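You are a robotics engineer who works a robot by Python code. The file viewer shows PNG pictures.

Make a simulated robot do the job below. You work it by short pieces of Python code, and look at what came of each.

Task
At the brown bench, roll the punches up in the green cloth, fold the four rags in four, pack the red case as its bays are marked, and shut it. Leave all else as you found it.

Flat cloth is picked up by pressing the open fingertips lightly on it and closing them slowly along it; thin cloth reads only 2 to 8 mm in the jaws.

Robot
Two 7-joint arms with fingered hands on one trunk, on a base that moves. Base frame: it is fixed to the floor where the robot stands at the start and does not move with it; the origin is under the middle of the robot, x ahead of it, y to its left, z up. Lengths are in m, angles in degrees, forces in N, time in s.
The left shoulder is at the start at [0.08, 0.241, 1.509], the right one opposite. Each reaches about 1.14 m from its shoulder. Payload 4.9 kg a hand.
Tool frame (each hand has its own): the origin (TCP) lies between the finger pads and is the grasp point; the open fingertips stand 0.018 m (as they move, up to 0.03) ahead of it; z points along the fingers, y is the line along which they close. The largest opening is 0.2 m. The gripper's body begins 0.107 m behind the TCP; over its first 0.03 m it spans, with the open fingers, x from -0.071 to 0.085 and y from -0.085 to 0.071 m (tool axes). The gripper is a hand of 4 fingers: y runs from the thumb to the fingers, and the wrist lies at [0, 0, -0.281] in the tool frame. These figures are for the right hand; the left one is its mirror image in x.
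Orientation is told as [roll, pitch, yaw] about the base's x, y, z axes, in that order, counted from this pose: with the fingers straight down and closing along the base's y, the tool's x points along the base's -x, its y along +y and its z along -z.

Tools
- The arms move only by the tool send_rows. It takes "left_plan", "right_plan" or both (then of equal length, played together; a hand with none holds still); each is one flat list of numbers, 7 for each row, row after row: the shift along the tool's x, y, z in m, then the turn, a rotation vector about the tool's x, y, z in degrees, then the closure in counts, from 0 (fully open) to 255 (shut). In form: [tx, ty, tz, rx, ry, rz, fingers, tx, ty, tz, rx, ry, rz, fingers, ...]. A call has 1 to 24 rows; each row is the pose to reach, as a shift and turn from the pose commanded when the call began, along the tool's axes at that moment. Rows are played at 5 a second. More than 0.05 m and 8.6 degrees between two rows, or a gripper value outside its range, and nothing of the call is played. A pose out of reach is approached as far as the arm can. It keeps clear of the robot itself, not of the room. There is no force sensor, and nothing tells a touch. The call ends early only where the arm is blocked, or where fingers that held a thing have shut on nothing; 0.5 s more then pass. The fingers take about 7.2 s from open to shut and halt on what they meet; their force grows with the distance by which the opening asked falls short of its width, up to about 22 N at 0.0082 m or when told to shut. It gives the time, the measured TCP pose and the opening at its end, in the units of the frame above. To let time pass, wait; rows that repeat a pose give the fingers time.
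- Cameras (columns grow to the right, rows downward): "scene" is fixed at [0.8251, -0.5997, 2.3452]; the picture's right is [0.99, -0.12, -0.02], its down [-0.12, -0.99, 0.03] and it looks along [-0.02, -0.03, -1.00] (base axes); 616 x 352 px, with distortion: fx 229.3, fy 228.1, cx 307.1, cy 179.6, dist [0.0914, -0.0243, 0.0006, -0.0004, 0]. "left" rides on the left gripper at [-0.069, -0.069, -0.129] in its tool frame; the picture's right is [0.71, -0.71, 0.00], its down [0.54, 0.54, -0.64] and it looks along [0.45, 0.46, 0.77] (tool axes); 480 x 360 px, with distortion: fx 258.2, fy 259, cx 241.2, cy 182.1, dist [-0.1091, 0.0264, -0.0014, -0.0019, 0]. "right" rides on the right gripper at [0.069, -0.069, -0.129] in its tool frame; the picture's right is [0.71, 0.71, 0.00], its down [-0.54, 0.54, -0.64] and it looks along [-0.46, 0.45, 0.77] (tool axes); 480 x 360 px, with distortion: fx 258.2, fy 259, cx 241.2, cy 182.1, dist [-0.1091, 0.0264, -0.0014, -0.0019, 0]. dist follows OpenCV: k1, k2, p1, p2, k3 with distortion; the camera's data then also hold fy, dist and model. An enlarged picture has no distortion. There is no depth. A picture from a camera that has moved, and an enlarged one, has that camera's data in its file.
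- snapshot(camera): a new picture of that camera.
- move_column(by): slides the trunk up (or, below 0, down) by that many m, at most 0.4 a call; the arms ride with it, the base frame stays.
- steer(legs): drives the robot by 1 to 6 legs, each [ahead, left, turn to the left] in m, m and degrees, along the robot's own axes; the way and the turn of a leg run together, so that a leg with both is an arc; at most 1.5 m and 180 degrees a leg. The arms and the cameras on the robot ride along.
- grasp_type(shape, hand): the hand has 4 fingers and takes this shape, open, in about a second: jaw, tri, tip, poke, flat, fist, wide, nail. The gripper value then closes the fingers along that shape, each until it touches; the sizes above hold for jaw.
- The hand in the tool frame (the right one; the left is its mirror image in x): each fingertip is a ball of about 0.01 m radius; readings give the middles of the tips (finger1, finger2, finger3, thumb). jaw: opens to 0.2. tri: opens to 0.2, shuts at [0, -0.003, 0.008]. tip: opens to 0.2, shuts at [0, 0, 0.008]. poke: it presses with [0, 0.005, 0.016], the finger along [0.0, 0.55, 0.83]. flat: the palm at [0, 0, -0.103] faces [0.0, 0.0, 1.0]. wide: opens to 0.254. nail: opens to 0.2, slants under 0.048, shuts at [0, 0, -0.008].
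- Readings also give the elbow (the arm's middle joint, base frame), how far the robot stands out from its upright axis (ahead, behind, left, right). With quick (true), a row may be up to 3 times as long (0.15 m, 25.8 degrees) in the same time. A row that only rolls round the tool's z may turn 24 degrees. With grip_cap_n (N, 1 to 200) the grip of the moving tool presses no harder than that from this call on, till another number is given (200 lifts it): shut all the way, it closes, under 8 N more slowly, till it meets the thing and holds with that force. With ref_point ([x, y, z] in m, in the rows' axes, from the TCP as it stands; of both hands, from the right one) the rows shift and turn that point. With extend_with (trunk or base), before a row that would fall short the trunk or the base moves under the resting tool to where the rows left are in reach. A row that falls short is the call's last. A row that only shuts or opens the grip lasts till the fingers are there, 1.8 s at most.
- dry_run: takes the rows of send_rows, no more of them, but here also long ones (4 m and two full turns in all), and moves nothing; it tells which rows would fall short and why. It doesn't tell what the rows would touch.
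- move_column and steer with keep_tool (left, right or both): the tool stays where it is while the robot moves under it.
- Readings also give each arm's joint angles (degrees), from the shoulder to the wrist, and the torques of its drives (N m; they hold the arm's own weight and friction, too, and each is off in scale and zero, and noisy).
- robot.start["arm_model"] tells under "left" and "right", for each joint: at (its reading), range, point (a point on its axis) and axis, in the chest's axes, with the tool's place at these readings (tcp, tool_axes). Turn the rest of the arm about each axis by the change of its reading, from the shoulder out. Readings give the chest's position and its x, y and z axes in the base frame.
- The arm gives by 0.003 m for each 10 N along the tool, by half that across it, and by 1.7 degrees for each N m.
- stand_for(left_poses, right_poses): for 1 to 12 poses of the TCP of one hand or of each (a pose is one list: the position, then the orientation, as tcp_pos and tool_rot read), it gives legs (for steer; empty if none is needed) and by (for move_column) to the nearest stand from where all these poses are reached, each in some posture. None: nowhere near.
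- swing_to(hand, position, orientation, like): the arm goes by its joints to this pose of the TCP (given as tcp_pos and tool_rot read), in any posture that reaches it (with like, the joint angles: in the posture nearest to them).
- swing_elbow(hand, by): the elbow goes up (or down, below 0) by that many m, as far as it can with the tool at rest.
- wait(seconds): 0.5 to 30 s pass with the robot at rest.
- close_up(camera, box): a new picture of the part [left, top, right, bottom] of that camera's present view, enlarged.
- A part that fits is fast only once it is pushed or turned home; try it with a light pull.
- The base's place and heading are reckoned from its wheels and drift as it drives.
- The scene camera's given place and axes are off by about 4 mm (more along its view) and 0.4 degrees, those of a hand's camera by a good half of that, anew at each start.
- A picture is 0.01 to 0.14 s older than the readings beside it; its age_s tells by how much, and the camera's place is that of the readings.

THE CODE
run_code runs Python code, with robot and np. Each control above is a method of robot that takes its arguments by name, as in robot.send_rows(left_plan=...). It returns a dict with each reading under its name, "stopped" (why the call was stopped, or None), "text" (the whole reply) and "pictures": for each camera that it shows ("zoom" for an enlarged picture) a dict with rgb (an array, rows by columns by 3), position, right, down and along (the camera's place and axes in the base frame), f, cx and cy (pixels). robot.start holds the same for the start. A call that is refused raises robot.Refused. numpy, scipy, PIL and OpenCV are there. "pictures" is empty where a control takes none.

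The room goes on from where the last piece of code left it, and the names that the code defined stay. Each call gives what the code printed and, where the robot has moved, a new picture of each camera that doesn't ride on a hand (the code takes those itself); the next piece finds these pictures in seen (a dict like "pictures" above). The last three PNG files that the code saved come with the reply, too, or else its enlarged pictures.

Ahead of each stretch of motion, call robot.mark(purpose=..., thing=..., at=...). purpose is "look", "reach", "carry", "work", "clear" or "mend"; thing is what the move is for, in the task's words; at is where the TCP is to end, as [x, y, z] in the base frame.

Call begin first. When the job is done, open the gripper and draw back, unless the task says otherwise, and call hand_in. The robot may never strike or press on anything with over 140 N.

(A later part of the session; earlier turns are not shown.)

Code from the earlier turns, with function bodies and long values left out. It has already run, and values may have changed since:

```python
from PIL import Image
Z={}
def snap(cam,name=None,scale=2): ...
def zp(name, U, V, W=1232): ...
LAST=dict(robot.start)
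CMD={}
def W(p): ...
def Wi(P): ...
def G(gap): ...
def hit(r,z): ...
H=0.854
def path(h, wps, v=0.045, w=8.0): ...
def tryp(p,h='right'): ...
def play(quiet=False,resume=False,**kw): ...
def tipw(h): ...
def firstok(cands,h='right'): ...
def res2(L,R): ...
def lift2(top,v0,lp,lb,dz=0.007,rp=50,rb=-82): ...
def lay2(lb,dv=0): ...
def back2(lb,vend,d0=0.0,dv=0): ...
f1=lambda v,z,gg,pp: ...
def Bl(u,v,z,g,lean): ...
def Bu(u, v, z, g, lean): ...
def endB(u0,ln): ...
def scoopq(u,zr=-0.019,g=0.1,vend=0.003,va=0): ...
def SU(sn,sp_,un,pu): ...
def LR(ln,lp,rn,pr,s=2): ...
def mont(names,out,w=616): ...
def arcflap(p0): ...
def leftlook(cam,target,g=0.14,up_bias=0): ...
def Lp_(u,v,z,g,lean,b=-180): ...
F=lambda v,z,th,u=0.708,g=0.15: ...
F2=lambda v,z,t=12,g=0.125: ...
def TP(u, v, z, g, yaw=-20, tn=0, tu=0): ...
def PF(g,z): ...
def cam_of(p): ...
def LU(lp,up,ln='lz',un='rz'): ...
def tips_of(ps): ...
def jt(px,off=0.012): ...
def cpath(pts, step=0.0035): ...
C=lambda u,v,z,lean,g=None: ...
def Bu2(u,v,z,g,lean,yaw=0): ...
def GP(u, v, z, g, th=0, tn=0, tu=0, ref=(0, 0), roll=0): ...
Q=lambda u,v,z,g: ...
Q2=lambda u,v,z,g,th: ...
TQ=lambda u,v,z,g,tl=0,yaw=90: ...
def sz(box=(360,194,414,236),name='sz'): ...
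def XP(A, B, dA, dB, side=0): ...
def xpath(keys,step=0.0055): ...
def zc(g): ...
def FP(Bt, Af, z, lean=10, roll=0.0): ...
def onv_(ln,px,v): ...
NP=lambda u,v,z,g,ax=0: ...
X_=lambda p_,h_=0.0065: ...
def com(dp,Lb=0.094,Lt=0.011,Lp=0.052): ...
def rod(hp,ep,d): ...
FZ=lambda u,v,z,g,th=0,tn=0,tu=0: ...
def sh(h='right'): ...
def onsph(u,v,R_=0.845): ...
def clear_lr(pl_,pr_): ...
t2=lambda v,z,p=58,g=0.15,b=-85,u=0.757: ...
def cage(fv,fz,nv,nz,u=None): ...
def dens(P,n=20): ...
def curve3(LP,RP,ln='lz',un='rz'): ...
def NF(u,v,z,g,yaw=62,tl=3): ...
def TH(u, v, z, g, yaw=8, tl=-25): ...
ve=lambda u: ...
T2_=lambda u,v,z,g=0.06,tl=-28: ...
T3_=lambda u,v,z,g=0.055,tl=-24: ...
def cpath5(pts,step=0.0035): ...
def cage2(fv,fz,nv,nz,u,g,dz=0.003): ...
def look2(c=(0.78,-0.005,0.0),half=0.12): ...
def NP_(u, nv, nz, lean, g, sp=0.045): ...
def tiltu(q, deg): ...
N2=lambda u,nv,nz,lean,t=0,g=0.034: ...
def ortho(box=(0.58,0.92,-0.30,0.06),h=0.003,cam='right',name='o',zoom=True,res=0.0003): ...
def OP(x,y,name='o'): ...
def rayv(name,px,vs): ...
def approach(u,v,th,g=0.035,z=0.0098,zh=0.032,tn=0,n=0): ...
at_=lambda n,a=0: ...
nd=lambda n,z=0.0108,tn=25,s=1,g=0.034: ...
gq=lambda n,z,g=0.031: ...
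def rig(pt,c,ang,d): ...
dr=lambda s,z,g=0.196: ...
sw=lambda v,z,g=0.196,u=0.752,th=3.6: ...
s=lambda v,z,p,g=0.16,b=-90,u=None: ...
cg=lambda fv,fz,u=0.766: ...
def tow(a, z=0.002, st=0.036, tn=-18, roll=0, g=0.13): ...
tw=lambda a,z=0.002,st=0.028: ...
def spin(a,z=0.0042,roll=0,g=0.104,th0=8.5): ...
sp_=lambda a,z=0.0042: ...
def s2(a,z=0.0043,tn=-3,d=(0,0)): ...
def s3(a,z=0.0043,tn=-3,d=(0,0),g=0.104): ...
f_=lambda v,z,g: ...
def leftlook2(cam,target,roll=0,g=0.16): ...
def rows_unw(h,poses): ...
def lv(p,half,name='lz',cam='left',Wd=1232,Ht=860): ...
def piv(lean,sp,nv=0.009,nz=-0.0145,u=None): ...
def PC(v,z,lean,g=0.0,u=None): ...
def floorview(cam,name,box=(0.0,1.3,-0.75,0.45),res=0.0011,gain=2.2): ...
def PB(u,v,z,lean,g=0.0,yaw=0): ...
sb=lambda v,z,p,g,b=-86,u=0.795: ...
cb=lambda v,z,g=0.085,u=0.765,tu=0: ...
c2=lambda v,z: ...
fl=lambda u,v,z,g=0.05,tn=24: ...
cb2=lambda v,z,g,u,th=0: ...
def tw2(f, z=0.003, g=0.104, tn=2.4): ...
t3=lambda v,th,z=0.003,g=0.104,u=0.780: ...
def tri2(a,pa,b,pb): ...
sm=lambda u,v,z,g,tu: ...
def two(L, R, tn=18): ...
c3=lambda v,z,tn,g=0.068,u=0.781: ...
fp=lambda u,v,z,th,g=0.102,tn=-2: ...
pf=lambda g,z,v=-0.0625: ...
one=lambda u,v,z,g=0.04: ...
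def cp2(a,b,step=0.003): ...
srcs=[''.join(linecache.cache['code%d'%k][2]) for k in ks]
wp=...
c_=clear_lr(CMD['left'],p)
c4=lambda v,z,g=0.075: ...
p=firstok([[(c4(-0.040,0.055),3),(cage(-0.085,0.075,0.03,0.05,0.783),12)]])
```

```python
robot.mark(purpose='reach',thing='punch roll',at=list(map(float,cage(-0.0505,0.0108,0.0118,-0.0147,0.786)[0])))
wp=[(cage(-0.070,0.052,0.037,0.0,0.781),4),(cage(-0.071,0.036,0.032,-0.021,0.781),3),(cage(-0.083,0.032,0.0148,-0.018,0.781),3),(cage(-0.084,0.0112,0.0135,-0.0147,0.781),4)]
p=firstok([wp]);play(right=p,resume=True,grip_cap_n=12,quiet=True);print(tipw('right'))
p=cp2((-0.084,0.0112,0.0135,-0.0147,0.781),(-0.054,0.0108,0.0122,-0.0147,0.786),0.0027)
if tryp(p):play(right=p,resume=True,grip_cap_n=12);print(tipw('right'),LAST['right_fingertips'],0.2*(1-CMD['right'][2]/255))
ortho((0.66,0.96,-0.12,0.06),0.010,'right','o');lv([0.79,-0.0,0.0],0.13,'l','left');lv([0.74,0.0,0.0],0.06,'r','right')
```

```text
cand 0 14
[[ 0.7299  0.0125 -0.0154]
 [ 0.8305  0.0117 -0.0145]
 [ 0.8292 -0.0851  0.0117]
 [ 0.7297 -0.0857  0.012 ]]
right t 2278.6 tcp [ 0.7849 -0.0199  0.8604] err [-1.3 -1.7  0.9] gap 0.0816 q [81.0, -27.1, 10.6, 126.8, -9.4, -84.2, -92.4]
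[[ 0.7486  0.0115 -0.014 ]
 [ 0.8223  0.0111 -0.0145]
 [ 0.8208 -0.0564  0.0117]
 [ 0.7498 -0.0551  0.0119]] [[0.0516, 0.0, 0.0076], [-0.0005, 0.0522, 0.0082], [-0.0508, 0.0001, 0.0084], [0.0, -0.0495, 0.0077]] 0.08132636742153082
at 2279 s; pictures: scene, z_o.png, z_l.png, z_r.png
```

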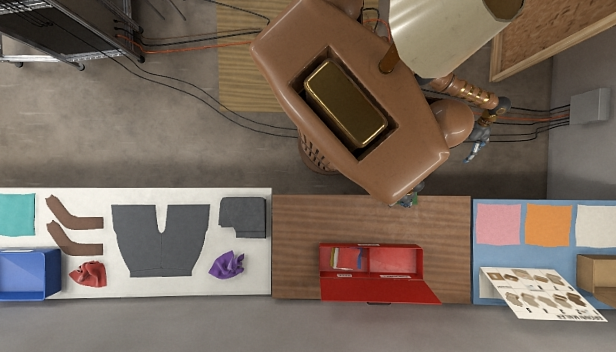

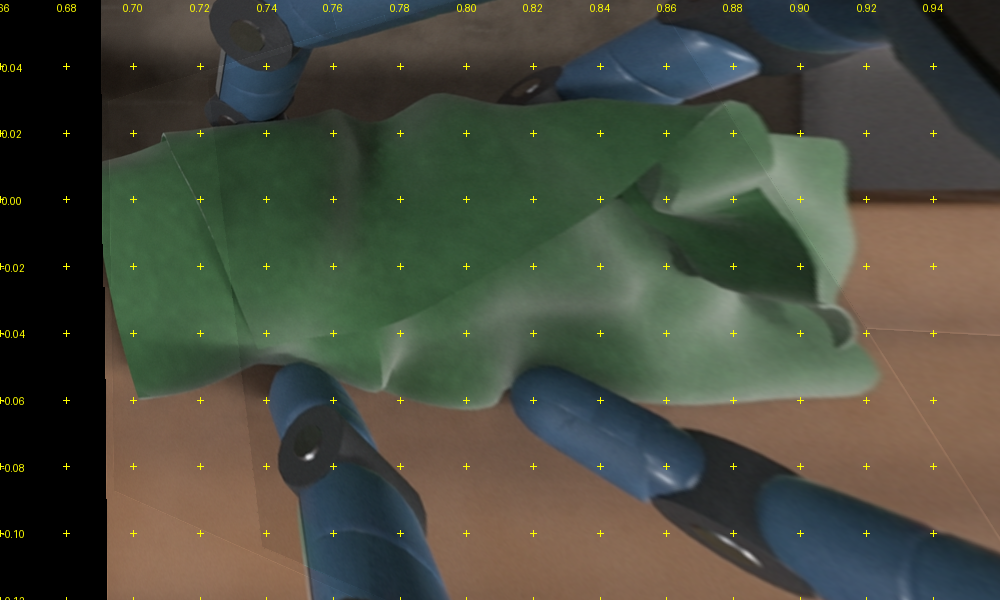

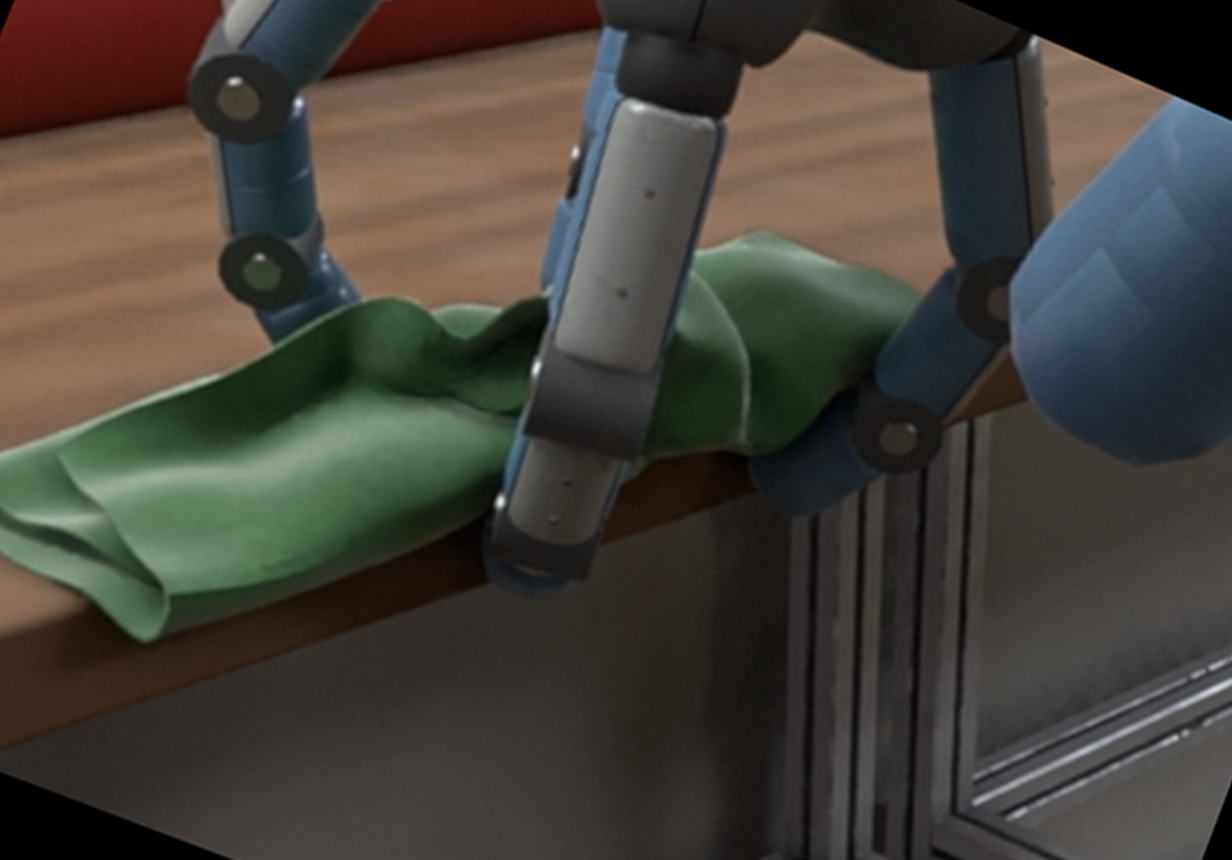

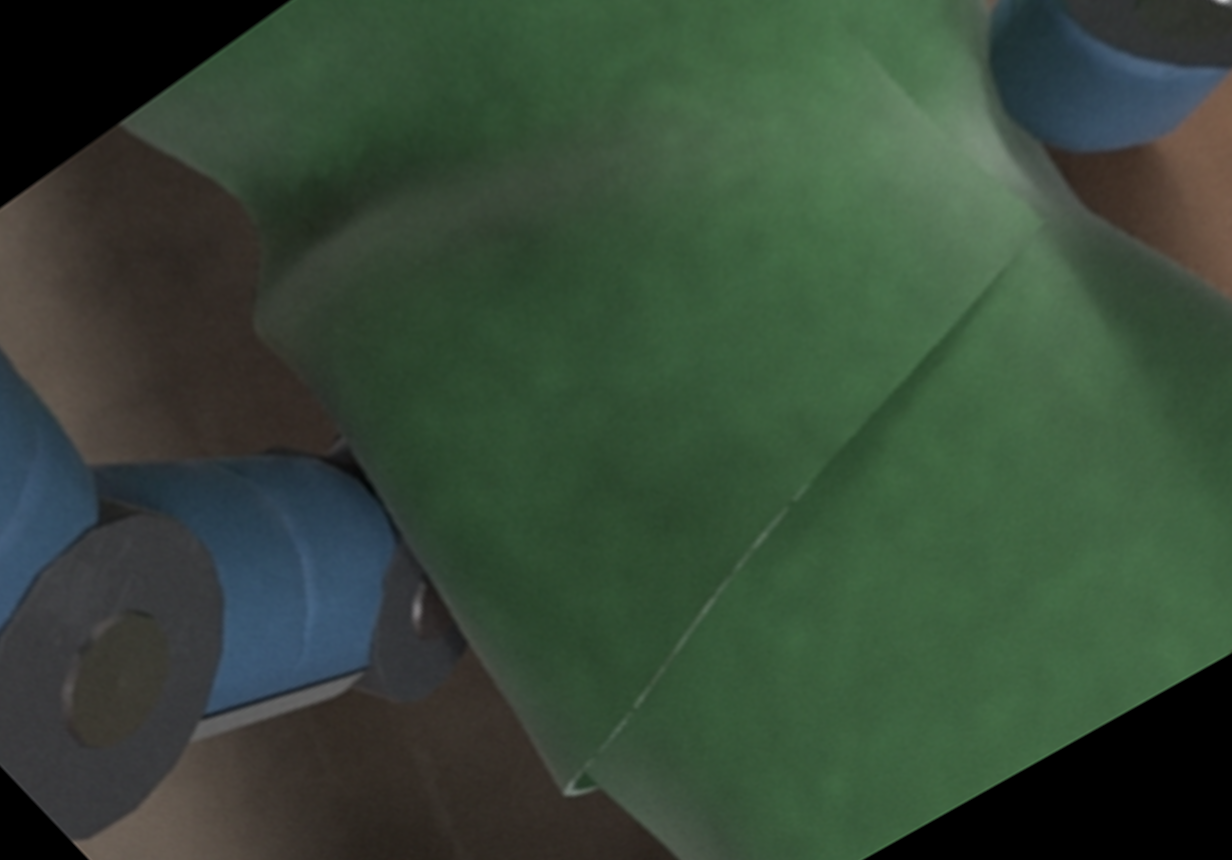

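```python
UC=0.786
p=cp2((-0.054,0.0108,0.0122,-0.0147,0.786),(-0.0487,0.0108,0.0124,-0.0150,0.7855),0.0027)
play(right=p,resume=True,grip_cap_n=12,quiet=True);print(tipw('right'))
def low_tool():
    t=np.array(LAST['right_fingertips']);return (t[0]+t[1])/2
def at_low(lean,cnt,tl,want):
    # pose at this lean that puts the tool-frame point tl on want (u,v,z)
    q=PC(0,0,lean);return [W(np.array(want)+[0,0,H])-q[1]@tl,q[1],cnt]
def lean_now():
    R_=CMD['right'][1];d=Wi(CMD['right'][0]+R_[:,2])-Wi(CMD['right'][0]);return np.degrees(np.arccos(-d[2]))
def arm_err():
    return Wi(np.array(LAST['right_tcp_pos']))-Wi(CMD['right'][0])
WANT=np.array([0.786,0.0113,-0.0147])
cnt=CMD['right'][2];L0=lean_now();print('lean',L0)
for L1 in (41,60,77):
    tl=low_tool();e=arm_err();Ls=np.linspace(L0,L1,int(np.ceil((L1-L0)/1.8))+1)[1:]
    p=[at_low(L,cnt,tl,WANT-e) for L in Ls]
    if not tryp(p):break
    play(right=p,resume=False,quiet=True);L0=L1;t=tipw('right');print(L1,t.tolist(),arm_err().round(4),LAST['right_joint angles'])
lv([0.79,0.0,0.005],0.12,'l','left');snap('right','r');lv([0.75,0.004,0.002],0.06,'r2','right')
```

```text
[[ 0.7567  0.0084 -0.0116]
 [ 0.812   0.0074 -0.0119]
 [ 0.8104 -0.0441  0.0094]
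 [ 0.756  -0.0453  0.0114]]
lean 22.892320208259157
41 [[0.7568, 0.0105, -0.0163], [0.8138, 0.0107, -0.0163], [0.8124, -0.032, 0.0208], [0.7586, -0.0323, 0.0216]] [-0.0012 -0.0017  0.0003] [80.0, -35.9, 0.1, 125.6, -34.4, -66.0, -74.7]
60 [[0.7514, 0.0138, -0.0191], [0.8217, 0.0132, -0.0198], [0.8203, -0.0199, 0.04], [0.7537, -0.0193, 0.0407]] [-0.001  -0.0015  0.0003] [81.3, -39.3, -7.8, 117.2, -66.8, -56.5, -50.4]
77 [[0.753, 0.0117, -0.0134], [0.8196, 0.0123, -0.012], [0.8194, -0.0035, 0.0524], [0.7529, -0.0026, 0.0525]] [-0.0011 -0.0016  0.0005] [79.1, -37.8, -10.7, 105.7, -93.5, -61.7, -26.9]
at 2289 s; pictures: scene, z_l.png, s_r.png, z_r2.png
```

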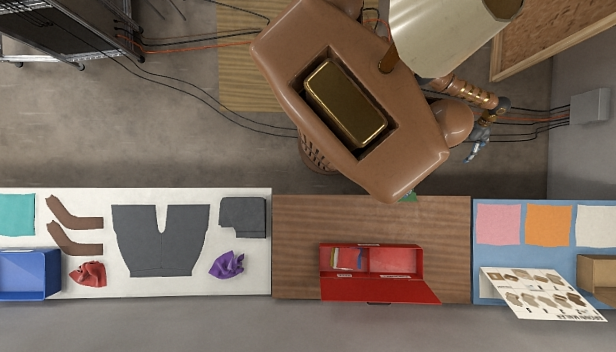

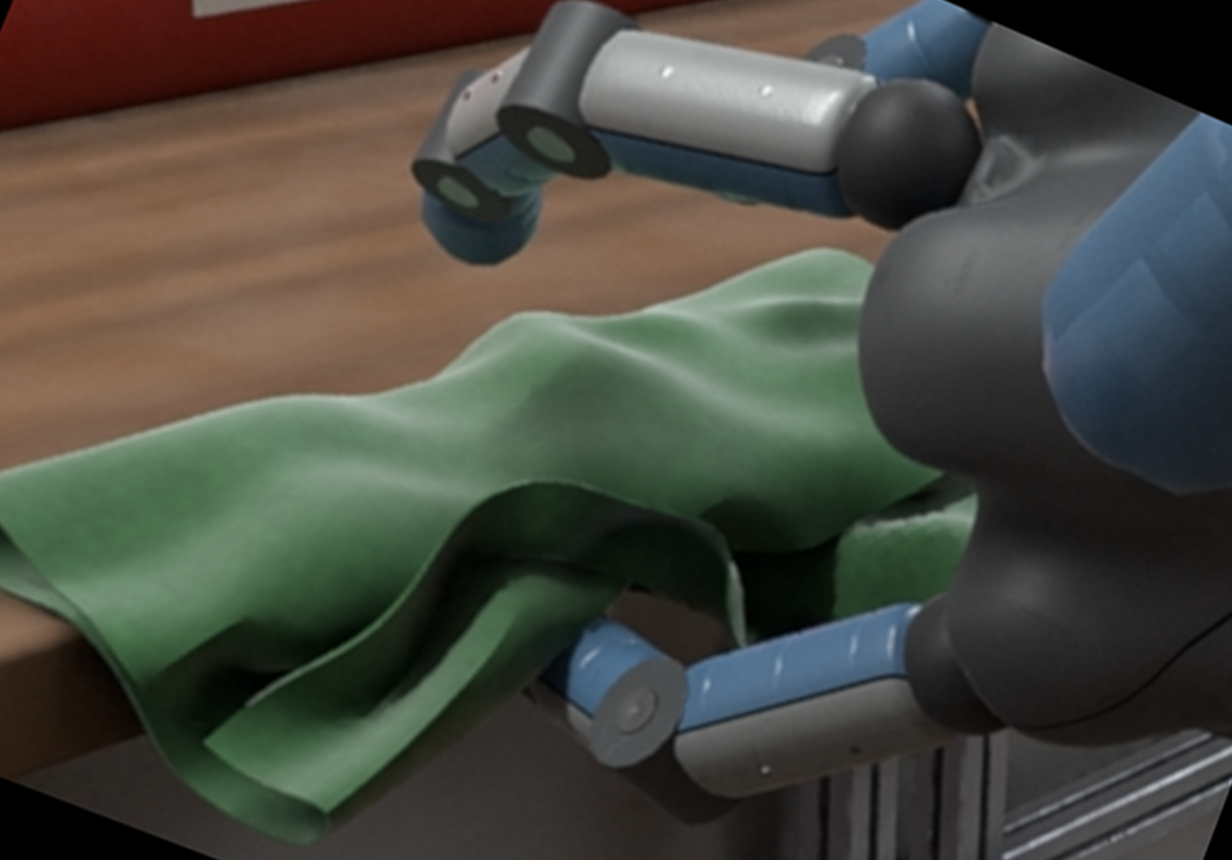

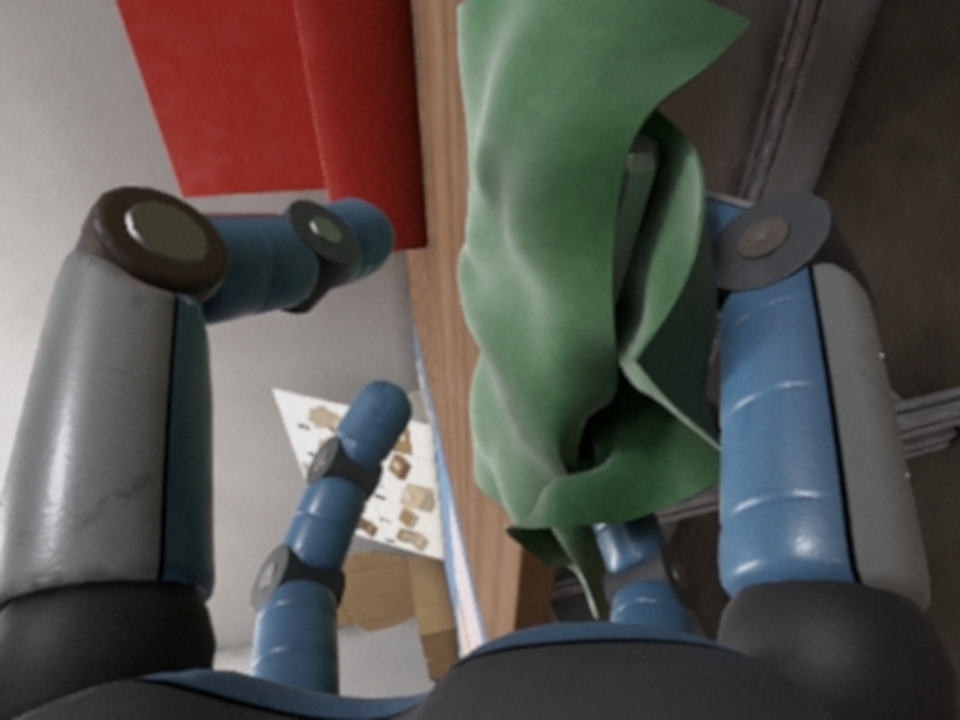

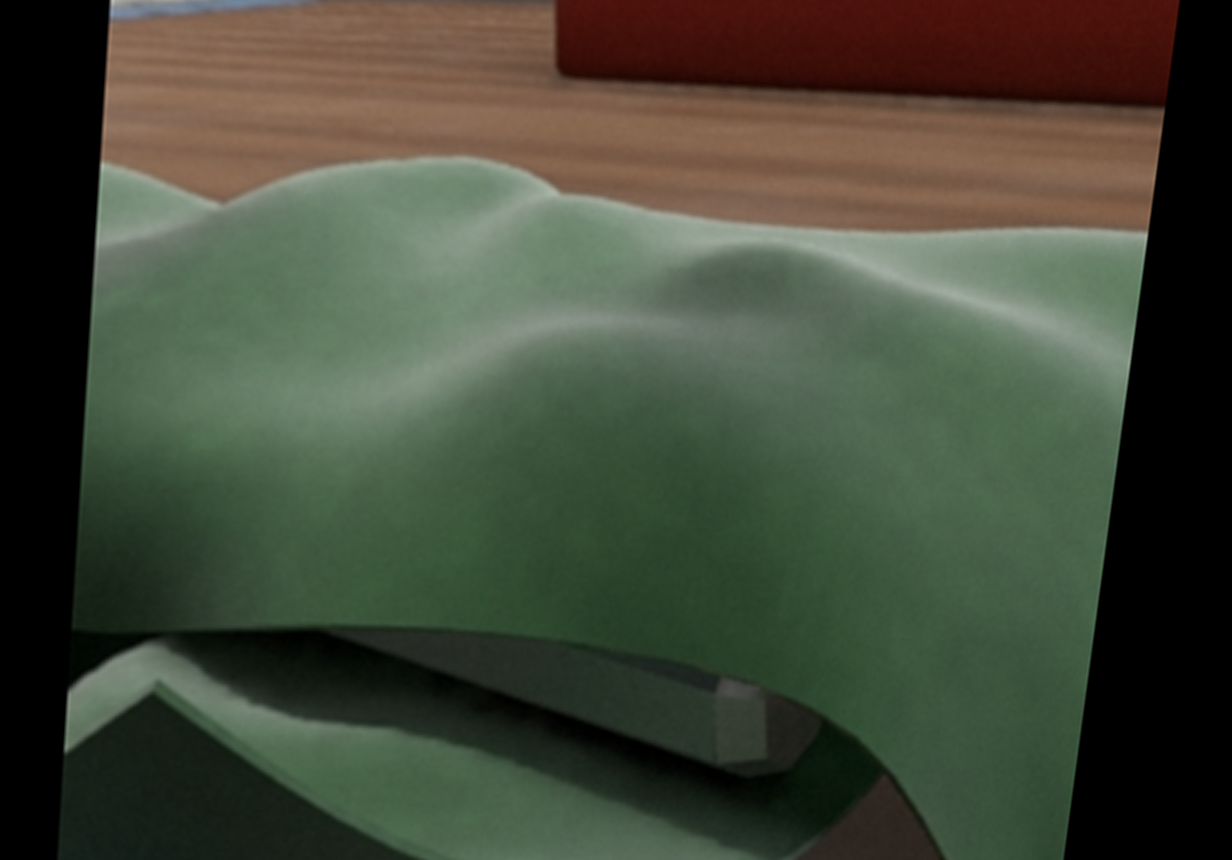

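```python
def gam(name,top=150,g=0.65):
    a=Z[name]['rgb'].astype(float);Image.fromarray(np.clip((a/top)**g*255,0,255).astype('u1')).save(f'z_{name}.png')
print('cam',Wi(Z['r2']['position'])-[0,0,H],Z['r2']['f'])
for px in [(745,728),(718,697),(718,762),(330,632),(530,695)]:print(px,rayv('r2',px,[0.005,0.02,0.035]))
lv([0.755,0.02,-0.012],0.045,'r3','right');gam('r3',120)
print('r3',Z['r3']['f'])
lv([0.86,0.015,-0.01],0.075,'l2','left');gam('l2',140)
print('lcam',Wi(Z['l2']['position'])-[0,0,H])
sz([365,186,435,226])
print(tipw('right'),LAST['right_fingertips'],0.2*(1-CMD['right'][2]/255))
```

```text
cam [0.6881 0.1372 0.0501] 1586.7920552233877
(745, 728) [[0.735, 0.005, -0.027], [0.73, 0.02, -0.018], [0.725, 0.035, -0.009]]
(718, 697) [[0.738, 0.005, -0.024], [0.733, 0.02, -0.016], [0.727, 0.035, -0.007]]
(718, 762) [[0.738, 0.005, -0.031], [0.733, 0.02, -0.022], [0.727, 0.035, -0.013]]
(330, 632) [[0.785, 0.005, -0.026], [0.774, 0.02, -0.017], [0.763, 0.035, -0.009]]
(530, 695) [[0.76, 0.005, -0.028], [0.751, 0.02, -0.019], [0.743, 0.035, -0.011]]
r3 2033.5478063777853
lcam [1.1633 0.413  0.2003]
[[ 0.753   0.0117 -0.0134]
 [ 0.8196  0.0123 -0.012 ]
 [ 0.8194 -0.0035  0.0524]
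 [ 0.7529 -0.0026  0.0525]] [[0.0476, 0.0002, 0.008], [-0.0002, 0.0467, 0.007], [-0.0471, -0.0001, 0.008], [-0.0002, -0.0473, 0.0071]] 0.07479605535415655
at 2289 s; pictures: z_r3.png, z_l2.png, z_sz.png
```

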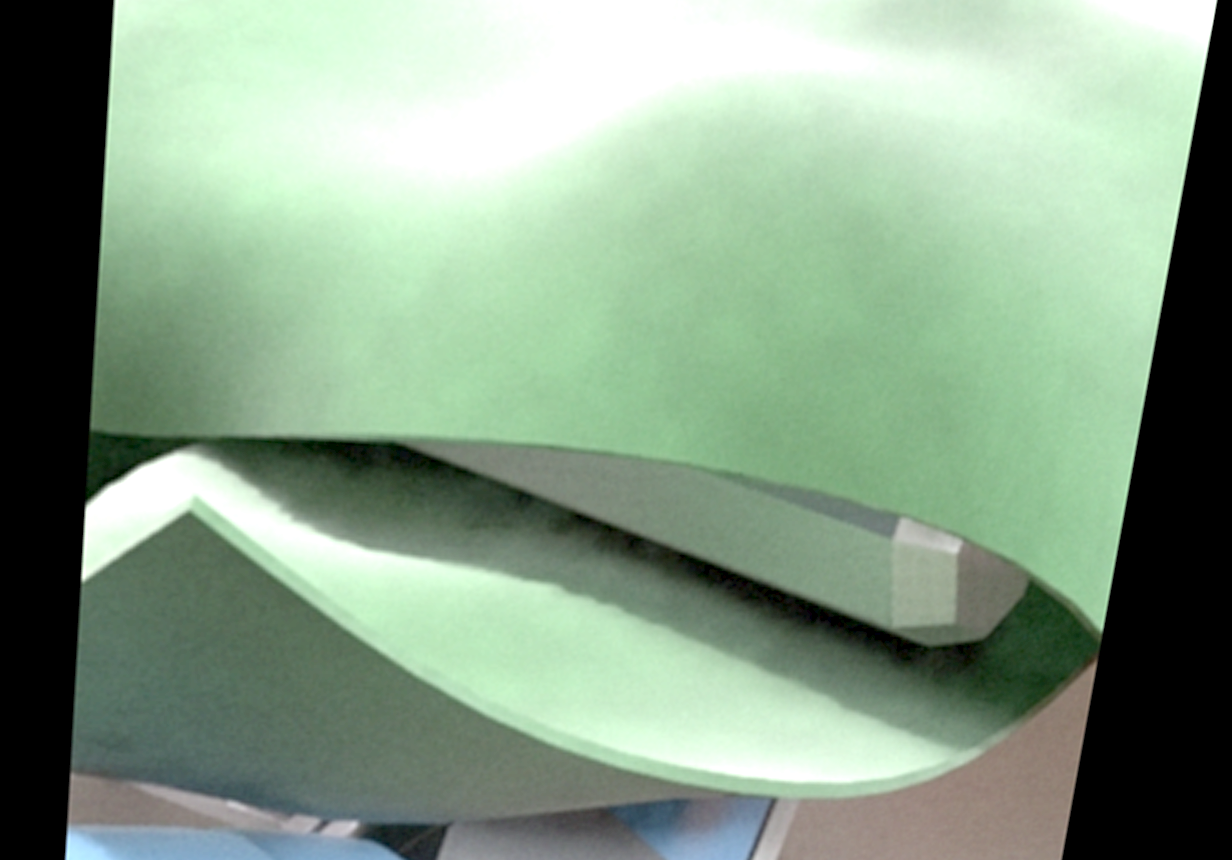

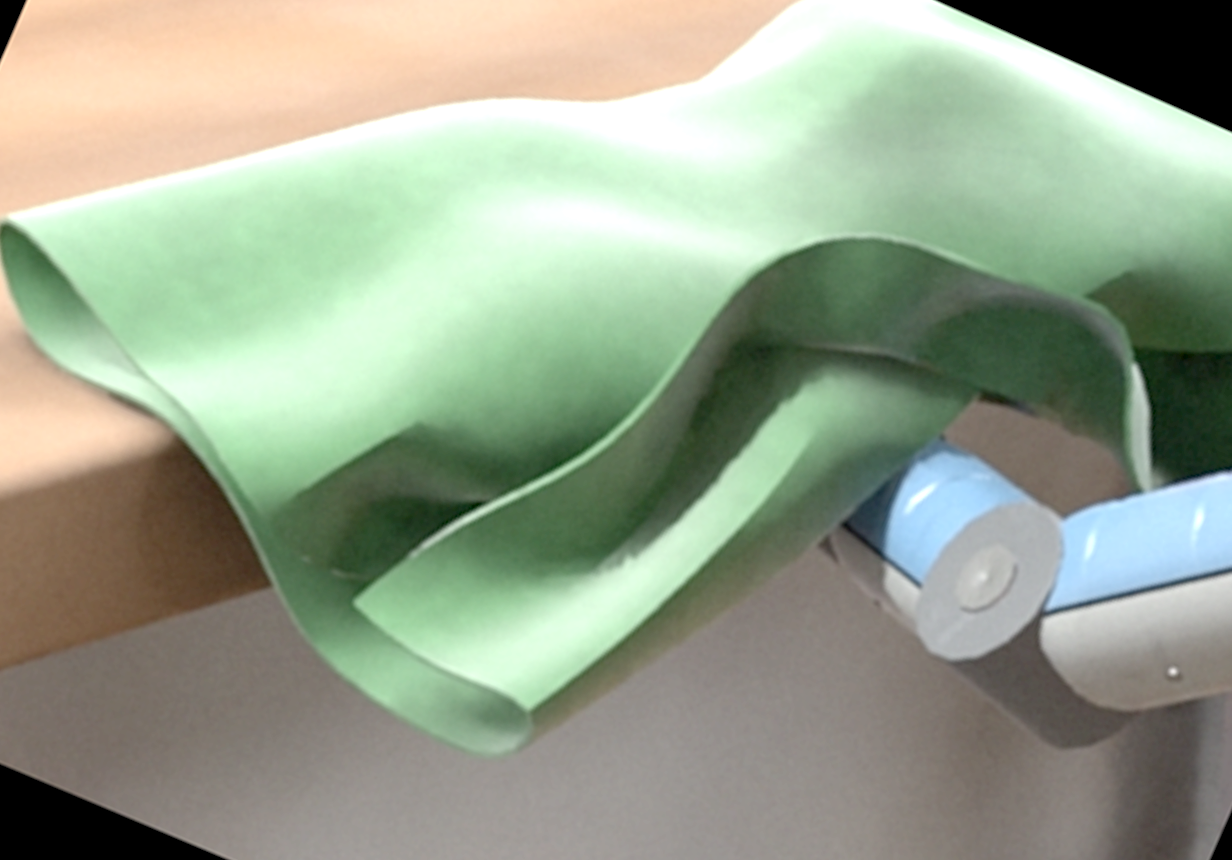

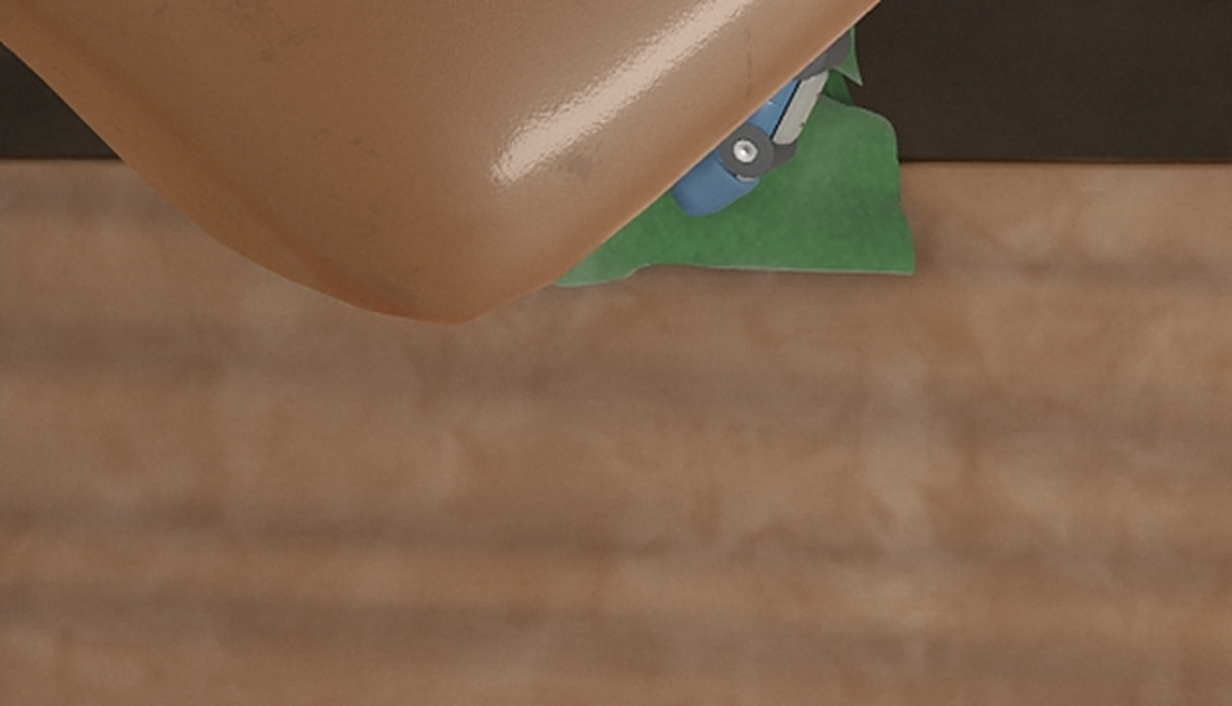

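```python
import os, time
print(os.getcwd())
fs=sorted([(os.path.getmtime(f),f) for f in os.listdir('.') if f.endswith('.png')])
print([(f,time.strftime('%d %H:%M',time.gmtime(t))) for t,f in fs[-45:]])
for k in list(range(788,803))+list(range(742,752)):
    print('--',k,srcs[k][:520].strip())
```

```text
,0.0655),3)]
p=firstok([wp]);print(clear_lr(CMD['left'],p))
robot.mark(purpose='reach',thing='punch roll: pinch it through all layers',at=list(map(float,piv(50,0.04)[0])))
play(right=p,resume=True,grip_cap_n=12);print(tipw('right'))
lv([0.84,-0.0,0.01],0.12);snap('right','r');lv([0.80,0.0,0.01],0.08,'rz','right')
-- 791 def PC(v,z,lean,g=0.0,u=None):return pRr(UC if u is None else u,v,z,g,90-lean,-135,-90)
p=line(CMD['right'],piv(57,0.047,0.0095,-0.0145),6)
if tryp(p):
    play(right=p,resume=True,grip_cap_n=14);print(tipw('right'))
    a=CMD['right'];p=line([a[0],a[1],255],PC(-0.002,0.014,57),6)+[PC(-0.002,0.014,57)]
    play(right=p,resume=True,grip_cap_n=22);print(tipw('right'))
    lv([0.84,-0.0,0.01],0.12);snap('right','r');lv([0.81,0.0,0.01],0.08,'rz','right')
-- 792 z=robot.close_up(camera='right',box=[260,0,380,90])['pictures']['zoom'];Z['rz']=z;Image.fromarray(z['rgb']).resize((1232,924),Image.LANCZOS).save('z_rz.png')
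lv([0.93,0.01,0.0],0.09);sz((380,185,440,223));print(cam_of(CMD['right']))
-- 793 snap('right','r');snap('left','l');sz((290,130,470,233));print(tipw('right'),LAST['right_finger_gap'])
-- 794 def floorview(cam,name,box=(0.0,1.3,-0.75,0.45),res=0.0011,gain=2.2):
    ortho(box,-H,cam,name,res=res)
    im=np.array(Image.open(f'z_{name}.png')).astype(float);Image.fromarray(np.clip(im*gain,0,255).astype('u1')).save(f'z_{name}.png')
for nm,bx in [('a',(40,0,220,135)),('b',(150,0,330,135)),('c',(60,90,240,225))]:
    z=robot.close_up(camera='left',box=list(bx))['pictures']['zoom'];Z[nm]=z
    Image.fromarray(np.clip(z['rgb']*2.0,0,255).astype('u1')).resize((1000,750),Image.LANCZOS).save(f'z_{nm}.png')
    prin
-- 795 wp=[(PC(0.003,0.022,57),1),(PC(0.001,0.034,56),1),(PC(-0.015,0.051,54),2),(PC(-0.045,0.062,50),3),(PC(-0.085,0.066,47),3),(PC(-0.115,0.066,45),3)]
p=firstok([wp]);print(clear_lr(CMD['left'],p))
robot.mark(purpose='mend',thing='green cloth with the punches: bring it in over the bench',at=list(map(float,p[-1][0])))
play(right=p,resume=True,grip_cap_n=22);print(tipw('right'))
lv([0.84,-0.10,0.03],0.15);snap('right','r');lv([0.80,-0.11,0.03],0.12,'rz','right')
-- 796 old=Z['lz']['rgb'].copy();lv([0.84,-0.10,0.03],0.15);new=Z['lz']['rgb']
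Image.fromarray(np.clip(np.abs(new.astype(int)-old)*4,0,255).astype('u1')).save('z_d.png')
for px in [(520,392),(660,403),(800,420),(95,262),(290,203),(415,518),(862,476)]:print(px,rayv('lz',px,[-0.10,-0.115,-0.13]))
sz((380,195,440,233))
-- 797 def PB(u,v,z,lean,g=0.0,yaw=0):return pRr(u,v,z,g,90-lean,-135,-90+yaw)
wp=[(PB(0.815,-0.09,0.078,43,0,3),3),(PB(0.795,-0.075,0.076,41,0,7),3),(PB(0.792,-0.098,0.048,39,0,8),3),(PB(0.792,-0.097,0.035,38,0,8),2),(PB(0.792,-0.083,0.023,38,0,6),3)]
p=firstok([wp]);print(clear_lr(CMD['left'],p),tips_of(p[-1]).round(3))
robot.mark(purpose='mend',thing='green cloth with three punches: lay it on the bench',at=list(map(float,p[-1][0])))
play(right=p,resume=True,grip_cap_n=22);print(tipw('right'))
lv([0.80,-0.08,0.015],0.15
-- 798 sb=lambda v,z,p,g,b=-86,u=0.795:lRr(u,v,z,g,p,-135,b)
wp=[(sb(-0.068,0.011,52,0.04,-84,0.792),5),(sb(-0.055,0.012,52,0.08),7),(sb(-0.040,0.012,50,0.12,-88,0.80),7)]
p=firstok([wp])
robot.mark(purpose='mend',thing='green cloth: let go and spread its flaps',at=list(map(float,p[-1][0])))
play(right=p,resume=True,grip_cap_n=12);print(tipw('right'))
lv([0.80,-0.07,0.015],0.15);snap('right','r');sz((365,192,435,236))
-- 799 q=GP(0.80,-0.05,0.085,0.13,0,8,0,(0,0),0)
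wp=[(sb(-0.015,0.011,50,0.13,-89,0.80),3),(sb(0.012,0.012,52,0.13,-90,0.80),2),(sb(0.02,0.05,60,0.13,-90,0.80),2),q]
p=firstok([wp])
robot.mark(purpose='mend',thing='green cloth: look at its flaps from above',at=list(map(float,p[-1][0])))
play(right=p,resume=True);print(tipw('right'))
ortho((0.66,0.96,-0.17,0.03),0.008,res=0.00026);lv([0.80,-0.07,0.01],0.15);sz((365,192,435,236))
-- 800 ks=sorted([k for k in linecache.cache if k.startswith('code')],key=lambda k:int(k[4:]))
for k in ks:
    n=int(k[4:])
    if not 380<=n<515:continue
    t=''.join(linecache.cache[k][2])
    m=re.findall(r"mark\(purpose='(\w+)',thing=['\"](.*?)['\"],at",t)
    if m and any(('roll' in b or 'green' in b or 'punch' in b) for a,b in m):print(n,'; '.join(a[0]+':'+b for a,b in m))
for n in range(696,707):
    k='code%d'%n
    if k in linecache.cache: print('#####',k);print(''.join(linecache.cache[k][2])[:700])
-- 801 for n in list(range(456,465))+[584,585,588,589,590,591,592,593,594,595,596,597,598]:
    k='code%d'%n
    if k in linecache.cache: print('#####',k);print(''.join(linecache.cache[k][2])[:800])
-- 802 for n in list(range(599,623)):
    k='code%d'%n
    if k in linecache.cache: print('#####',k);print(''.join(linecache.cache[k][2])[:650])
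-- 742 for n in ks:
    s_=''.join(linecache.cache[f'code{n}'][2])
    if 623<=n<=627:print('#',n);print(s_[:900])
print(inspect.getsource(low))
for px in [(290,720),(520,642),(672,597),(790,615),(930,638),(990,590),(1038,400)]:print(px,rayv('lz',px,(0.0,0.01,0.02,0.03)))
-- 743 U0=0.75
s=lambda v,z,p,g=0.16,b=-90,u=None:lRr(U0 if u is None else u,v,z,g,p,-135,b)
wpA=[(GP(0.752,-0.017,0.02,0.196,3.6,6,0,(0,-1)),2),(s(0.10,-0.045,52,0.18),5),(s(0.05,-0.072,22,0.165),4),(s(-0.006,-0.070,12),3),(s(-0.006,-0.05,12),2),(s(0.011,-0.046,12),2),(s(0.011,-0.022,12),2)]
pr=path('right',wpA);print(len(pr),tryp(pr),clear_lr(CMD['left'],pr))
print(np.array([tips_of(q)[[0,2]][:,1:].ravel() for q in pr]).round(3))
robot.mark(purpose='reach',thing='green cloth: near flap, from below',at=list(W([U0,0.0,H+0
-- 744 robot.mark(purpose='work',thing='green cloth: near flap over the punches',at=list(W([U0,-0.16,H+0.09])))
p=firstok([[(s(0.022,-0.008,12),2),(s(0.026,0.006,12),2)]])
play(right=p,resume=True);print(tipw('right'))
lz([0.76,-0.02,H+0.01],0.15,'lz');snap('right','r')
-- 745 robot.mark(purpose='work',thing='green cloth: draw its near flap further over the bench edge',at=list(W([0.765,0.01,H-0.04])))
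cg=lambda fv,fz,u=0.766:cage(fv,fz,fv+0.025,fz-0.088,u)
wp=[(s(0.05,-0.012,13,0.15),2),(s(0.05,-0.055,15,0.13),4),(cg(0.0,0.016),4),(cg(-0.038,0.018),3),(cg(-0.039,0.0005),3)]
p=firstok([wp]);print(clear_lr(CMD['left'],p))
play(right=p,resume=True);print(tipw('right'))
lz([0.76,-0.02,H+0.0],0.15,'lz');snap('right','r')
-- 746 import inspect
for f in [s,cg,cage,cpath,play,GP,NP_,lRr,pRr,leftlook,lz,ortho,path,line,firstok,tryp]:
    try: print(inspect.getsource(f))
    except Exception as e: print(f,e)
print(CMD)
-- 747 lz([0.76,-0.07,H+0.005],0.16,'a');snap('right','r');sz((355,190,425,248))
for f in [low,Rj,hf,pc,G,tips_of,tipw,rig,tiltu,clear_lr,sz,snap]:
    try: print(inspect.getsource(f))
    except Exception as e: print(f,e)
-- 748 robot.mark(purpose='work',thing='green cloth',at=list(map(float,cg(-0.004,0.0005)[0])))
p=path('right',[(cg(-0.004,0.0005),6)])
if tryp(p): play(right=p,resume=True)
print(tipw('right'))
lz([0.76,-0.05,H+0.0],0.16,'a');snap('right','r');sz((355,190,425,248))
-- 749 for f in [rayv,uz,zp,hit,curve3]:
    try: print(inspect.getsource(f))
    except Exception as e: print(f,e)
import linecache
ks=sorted([k for k in linecache.cache if k.startswith('code')],key=lambda k:int(k[4:]))
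for k in ks:
    t=''.join(linecache.cache[k][2])
    if 's(0.011' in t or 's(-0.006' in t: print('#####',k);print(t)
-- 750 for k in ks:
    if 743<int(k[4:])<748: print('#####',k);print(''.join(linecache.cache[k][2]))
lz([0.76,-0.02,H-0.02],0.15,'lz');uz([0.76,0.0,H-0.03],0.14,'rz','right')
print(inspect.getsource(dens));print(inspect.getsource(up_))
-- 751 for a,b in [((640,675),(250,740)),((375,792),(288,760)),((650,645),(440,740)),((690,578),(540,708))]:
    X,e=tri(zp('lz',*a),up_('rz',*b));print((Wi(X)-[0,0,H]).round(3),e)
for px in [(640,675),(375,792),(690,578),(740,588),(530,720)]:print(px,rayv('lz',px,[0,0.01,0.02,0.03]))
for px in [(250,740),(440,740),(540,708),(700,808),(920,905)]:
    o,d=up_('rz',*px);a=Wi(o);b=Wi(o+d)-a
    print(px,[(a+b*(v-a[1])/b[1]-[0,0,H]).round(3).tolist() for v in (0,0.01,0.02,0.03)])
for px in [(305,330),(345,345),(392,380)]:prin
at 2289 s; pictures: none, as the robot has not moved
```

```python
def cnt_sp(sp):return G(2*(sp/np.sqrt(2)-0.0095))
def tl_sp(sp):a=sp/np.sqrt(2);return np.array([a/2,a/2,0.0078])
print(os.getcwd(),low_tool(),tl_sp(0.0667),cnt_sp(0.0663),CMD['right'][2])
robot.mark(purpose='reach',thing='punch roll: pinch it through the cloth',at=list(map(float,PC(-0.0015,0.014,56)[0])))
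e=arm_err();Wn=np.array([0.786,0.0110,-0.0148])
p=[at_low(L,CMD['right'][2],tl_sp(0.0665),np.array([0.786,0.0118,-0.0135])*(1-f)+Wn*f-e) for L,f in zip(np.linspace(75.2,66,6),np.linspace(0.2,1,6))]
p+=[at_low(L,cnt_sp(sp),tl_sp(sp),Wn-e) for L,sp in zip(np.linspace(64.6,57.5,6),np.linspace(0.0638,0.0515,6))]
assert tryp(p)
play(right=p,resume=False,grip_cap_n=12,quiet=True);t=tipw('right');print(t.tolist(),arm_err().round(4))
lv([0.76,0.015,0.0],0.06,'m1','right');gam('m1',170,0.8)
e=arm_err();p=[at_low(L,cnt_sp(sp),tl_sp(sp),Wn+[0,-0.0004,0]-e) for L,sp in zip((57,56.5,56),(0.049,0.0468,0.0446))]
play(right=p,resume=False,grip_cap_n=14,quiet=True);t=tipw('right');print(t.tolist(),np.linalg.norm(t[0]-t[3]).round(4),np.linalg.norm(t[1]-t[2]).round(4))
lv([0.79,0.005,0.005],0.11,'l','left');snap('right','r');lv([0.76,0.015,0.003],0.06,'r2','right');gam('r2',170,0.8)
```

```text
/workdir/runs/start0 [0.0237 0.0234 0.0075] [0.0236 0.0236 0.0078] 159.67799203869637 159.63502942345042
[[0.7651, 0.0121, -0.0116], [0.8077, 0.0114, -0.0109], [0.8064, -0.0104, 0.0257], [0.7625, -0.0136, 0.0279]] [-0.0012 -0.001   0.0003]
[[0.7653, 0.0119, -0.0134], [0.8037, 0.0116, -0.0106], [0.8033, -0.0112, 0.022], [0.7647, -0.0113, 0.0215]] 0.0419 0.0398
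at 2294 s; pictures: scene, z_l.png, s_r.png, z_r2.png
```

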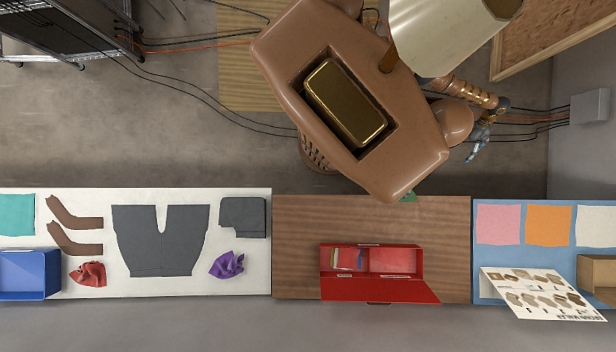

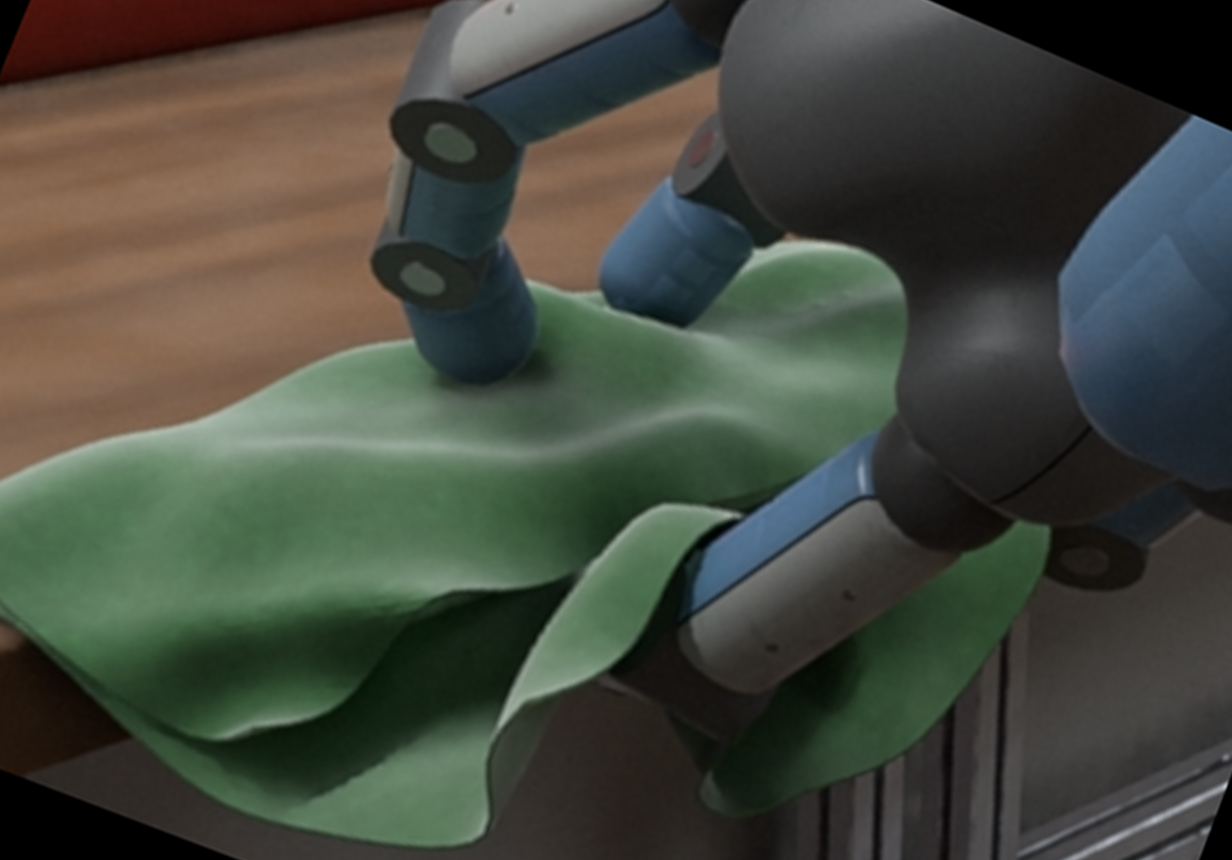

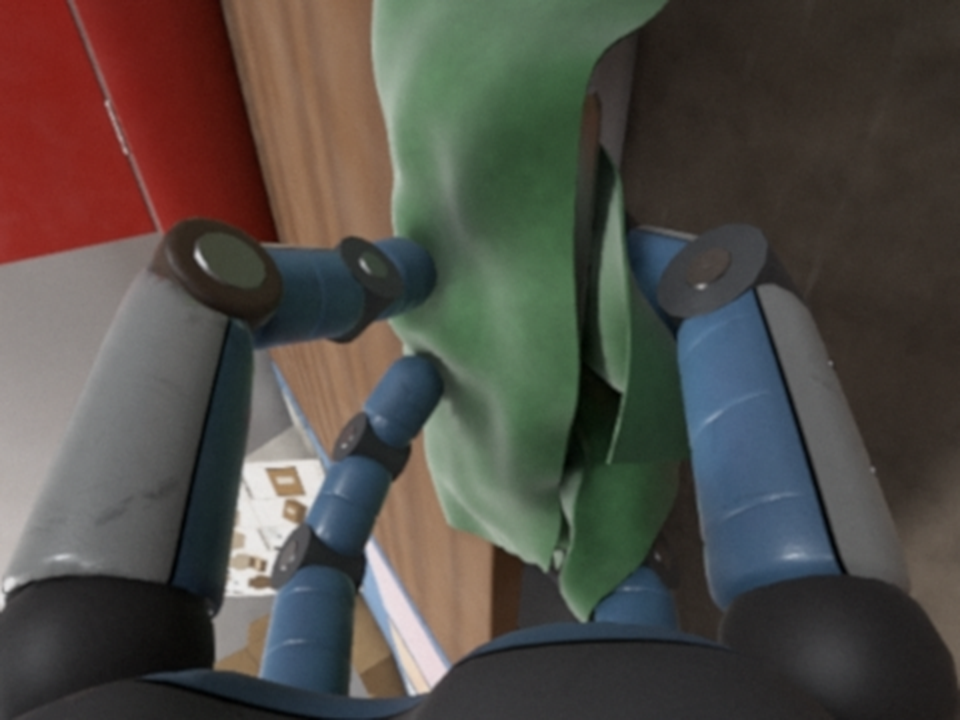

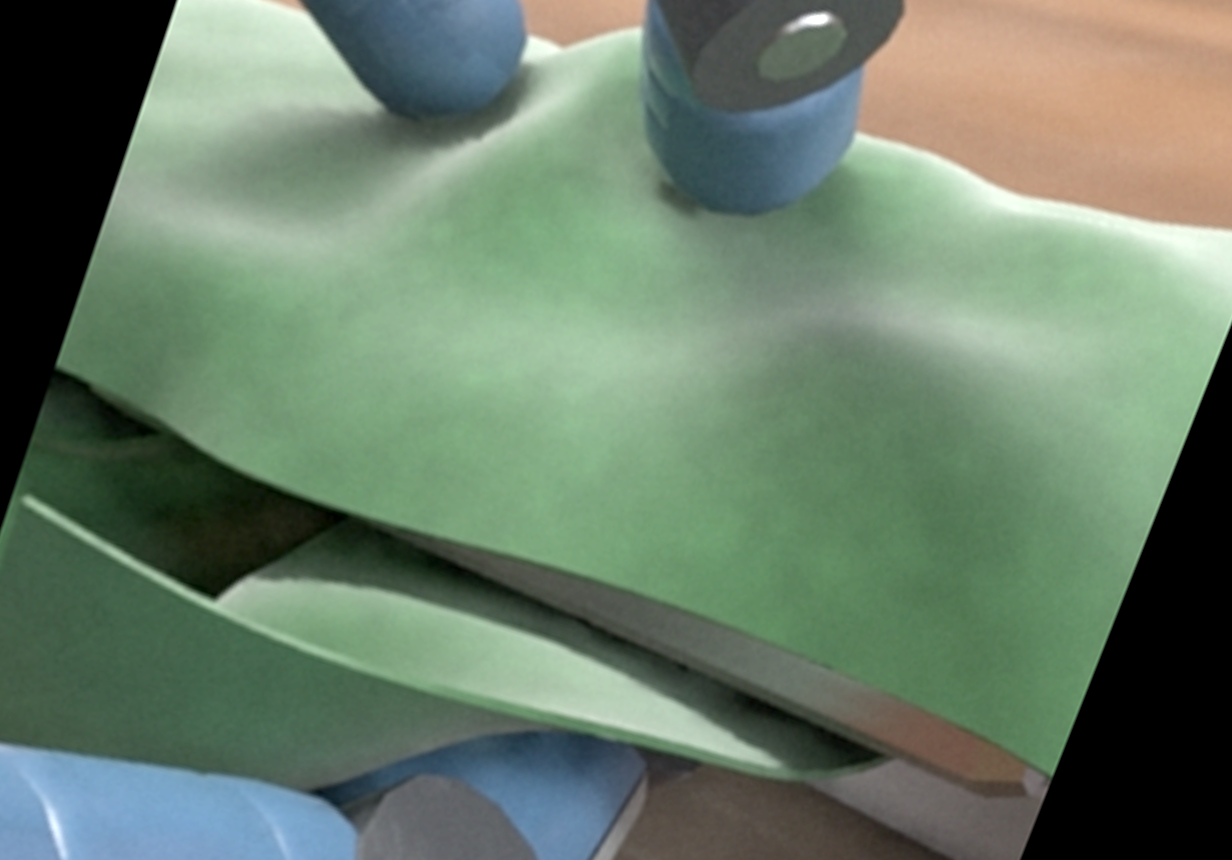

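```python
def spc():t=tipw('right');return round(float(np.linalg.norm(t[0]-t[3])),4),round(float(np.linalg.norm(t[1]-t[2])),4)
c0=tips_of(CMD['right']).mean(0);print(c0,tips_of(PC(0,0.01,56)).mean(0))
v0,z0=c0[1],c0[2]
p1=[PC(v0+dv,z0+dz,56) for dv,dz in [(0,0.0005),(0,0.0012),(0.0002,0.0024),(0.0005,0.004),(0.0008,0.006),(0.001,0.0085),(0.0013,0.0115)]]
save=CMD['right'];CMD['right']=p1[-1]
p2=path('right',[(PC(0.0035,0.024,56),2),(PC(0.001,0.036,55),2),(PC(-0.015,0.050,53),2),(PC(-0.045,0.060,50),3),(PC(-0.085,0.064,47),3),(PC(-0.108,0.064,45),3),(PC(-0.115,0.064,45),2)])
CMD['right']=save
assert tryp(p1+p2);print(len(p1+p2),clear_lr(CMD['left'],p2),p1[0][2])
robot.mark(purpose='carry',thing='punch roll to its bay',at=list(map(float,PB(0.735,-0.42,0.025,18)[0])))
play(right=p1+p2,resume=True,grip_cap_n=22);print(tipw('right'),spc())
lv([0.79,-0.115,0.04],0.14,'l','left');snap('right','r')
```

```text
[ 0.7872 -0.001   0.0032] [0.786 0.    0.01 ]
24 0.14527696018836647 255.0
STOPPED: stopped in row 13 (right hand): the held thing left the tool; the commanded pose is now the measured one
stopped in row 13 (right hand): the held thing left the tool; the commanded pose is now the measured one
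right t 2300.2 tcp [ 0.7857 -0.1093  0.9242] err [-0.3  0.1  0.5] gap 0.0 q [81.2, -27.7, 9.5, 127.4, -27.5, -67.5, -87.5]
[[ 0.7715 -0.1058  0.0592]
 [ 0.7886 -0.1116  0.0568]
 [ 0.7916 -0.1232  0.0652]
 [ 0.7792 -0.1208  0.0675]] (0.0188, 0.0146)
at 2300 s; pictures: scene, z_l.png, s_r.png
```

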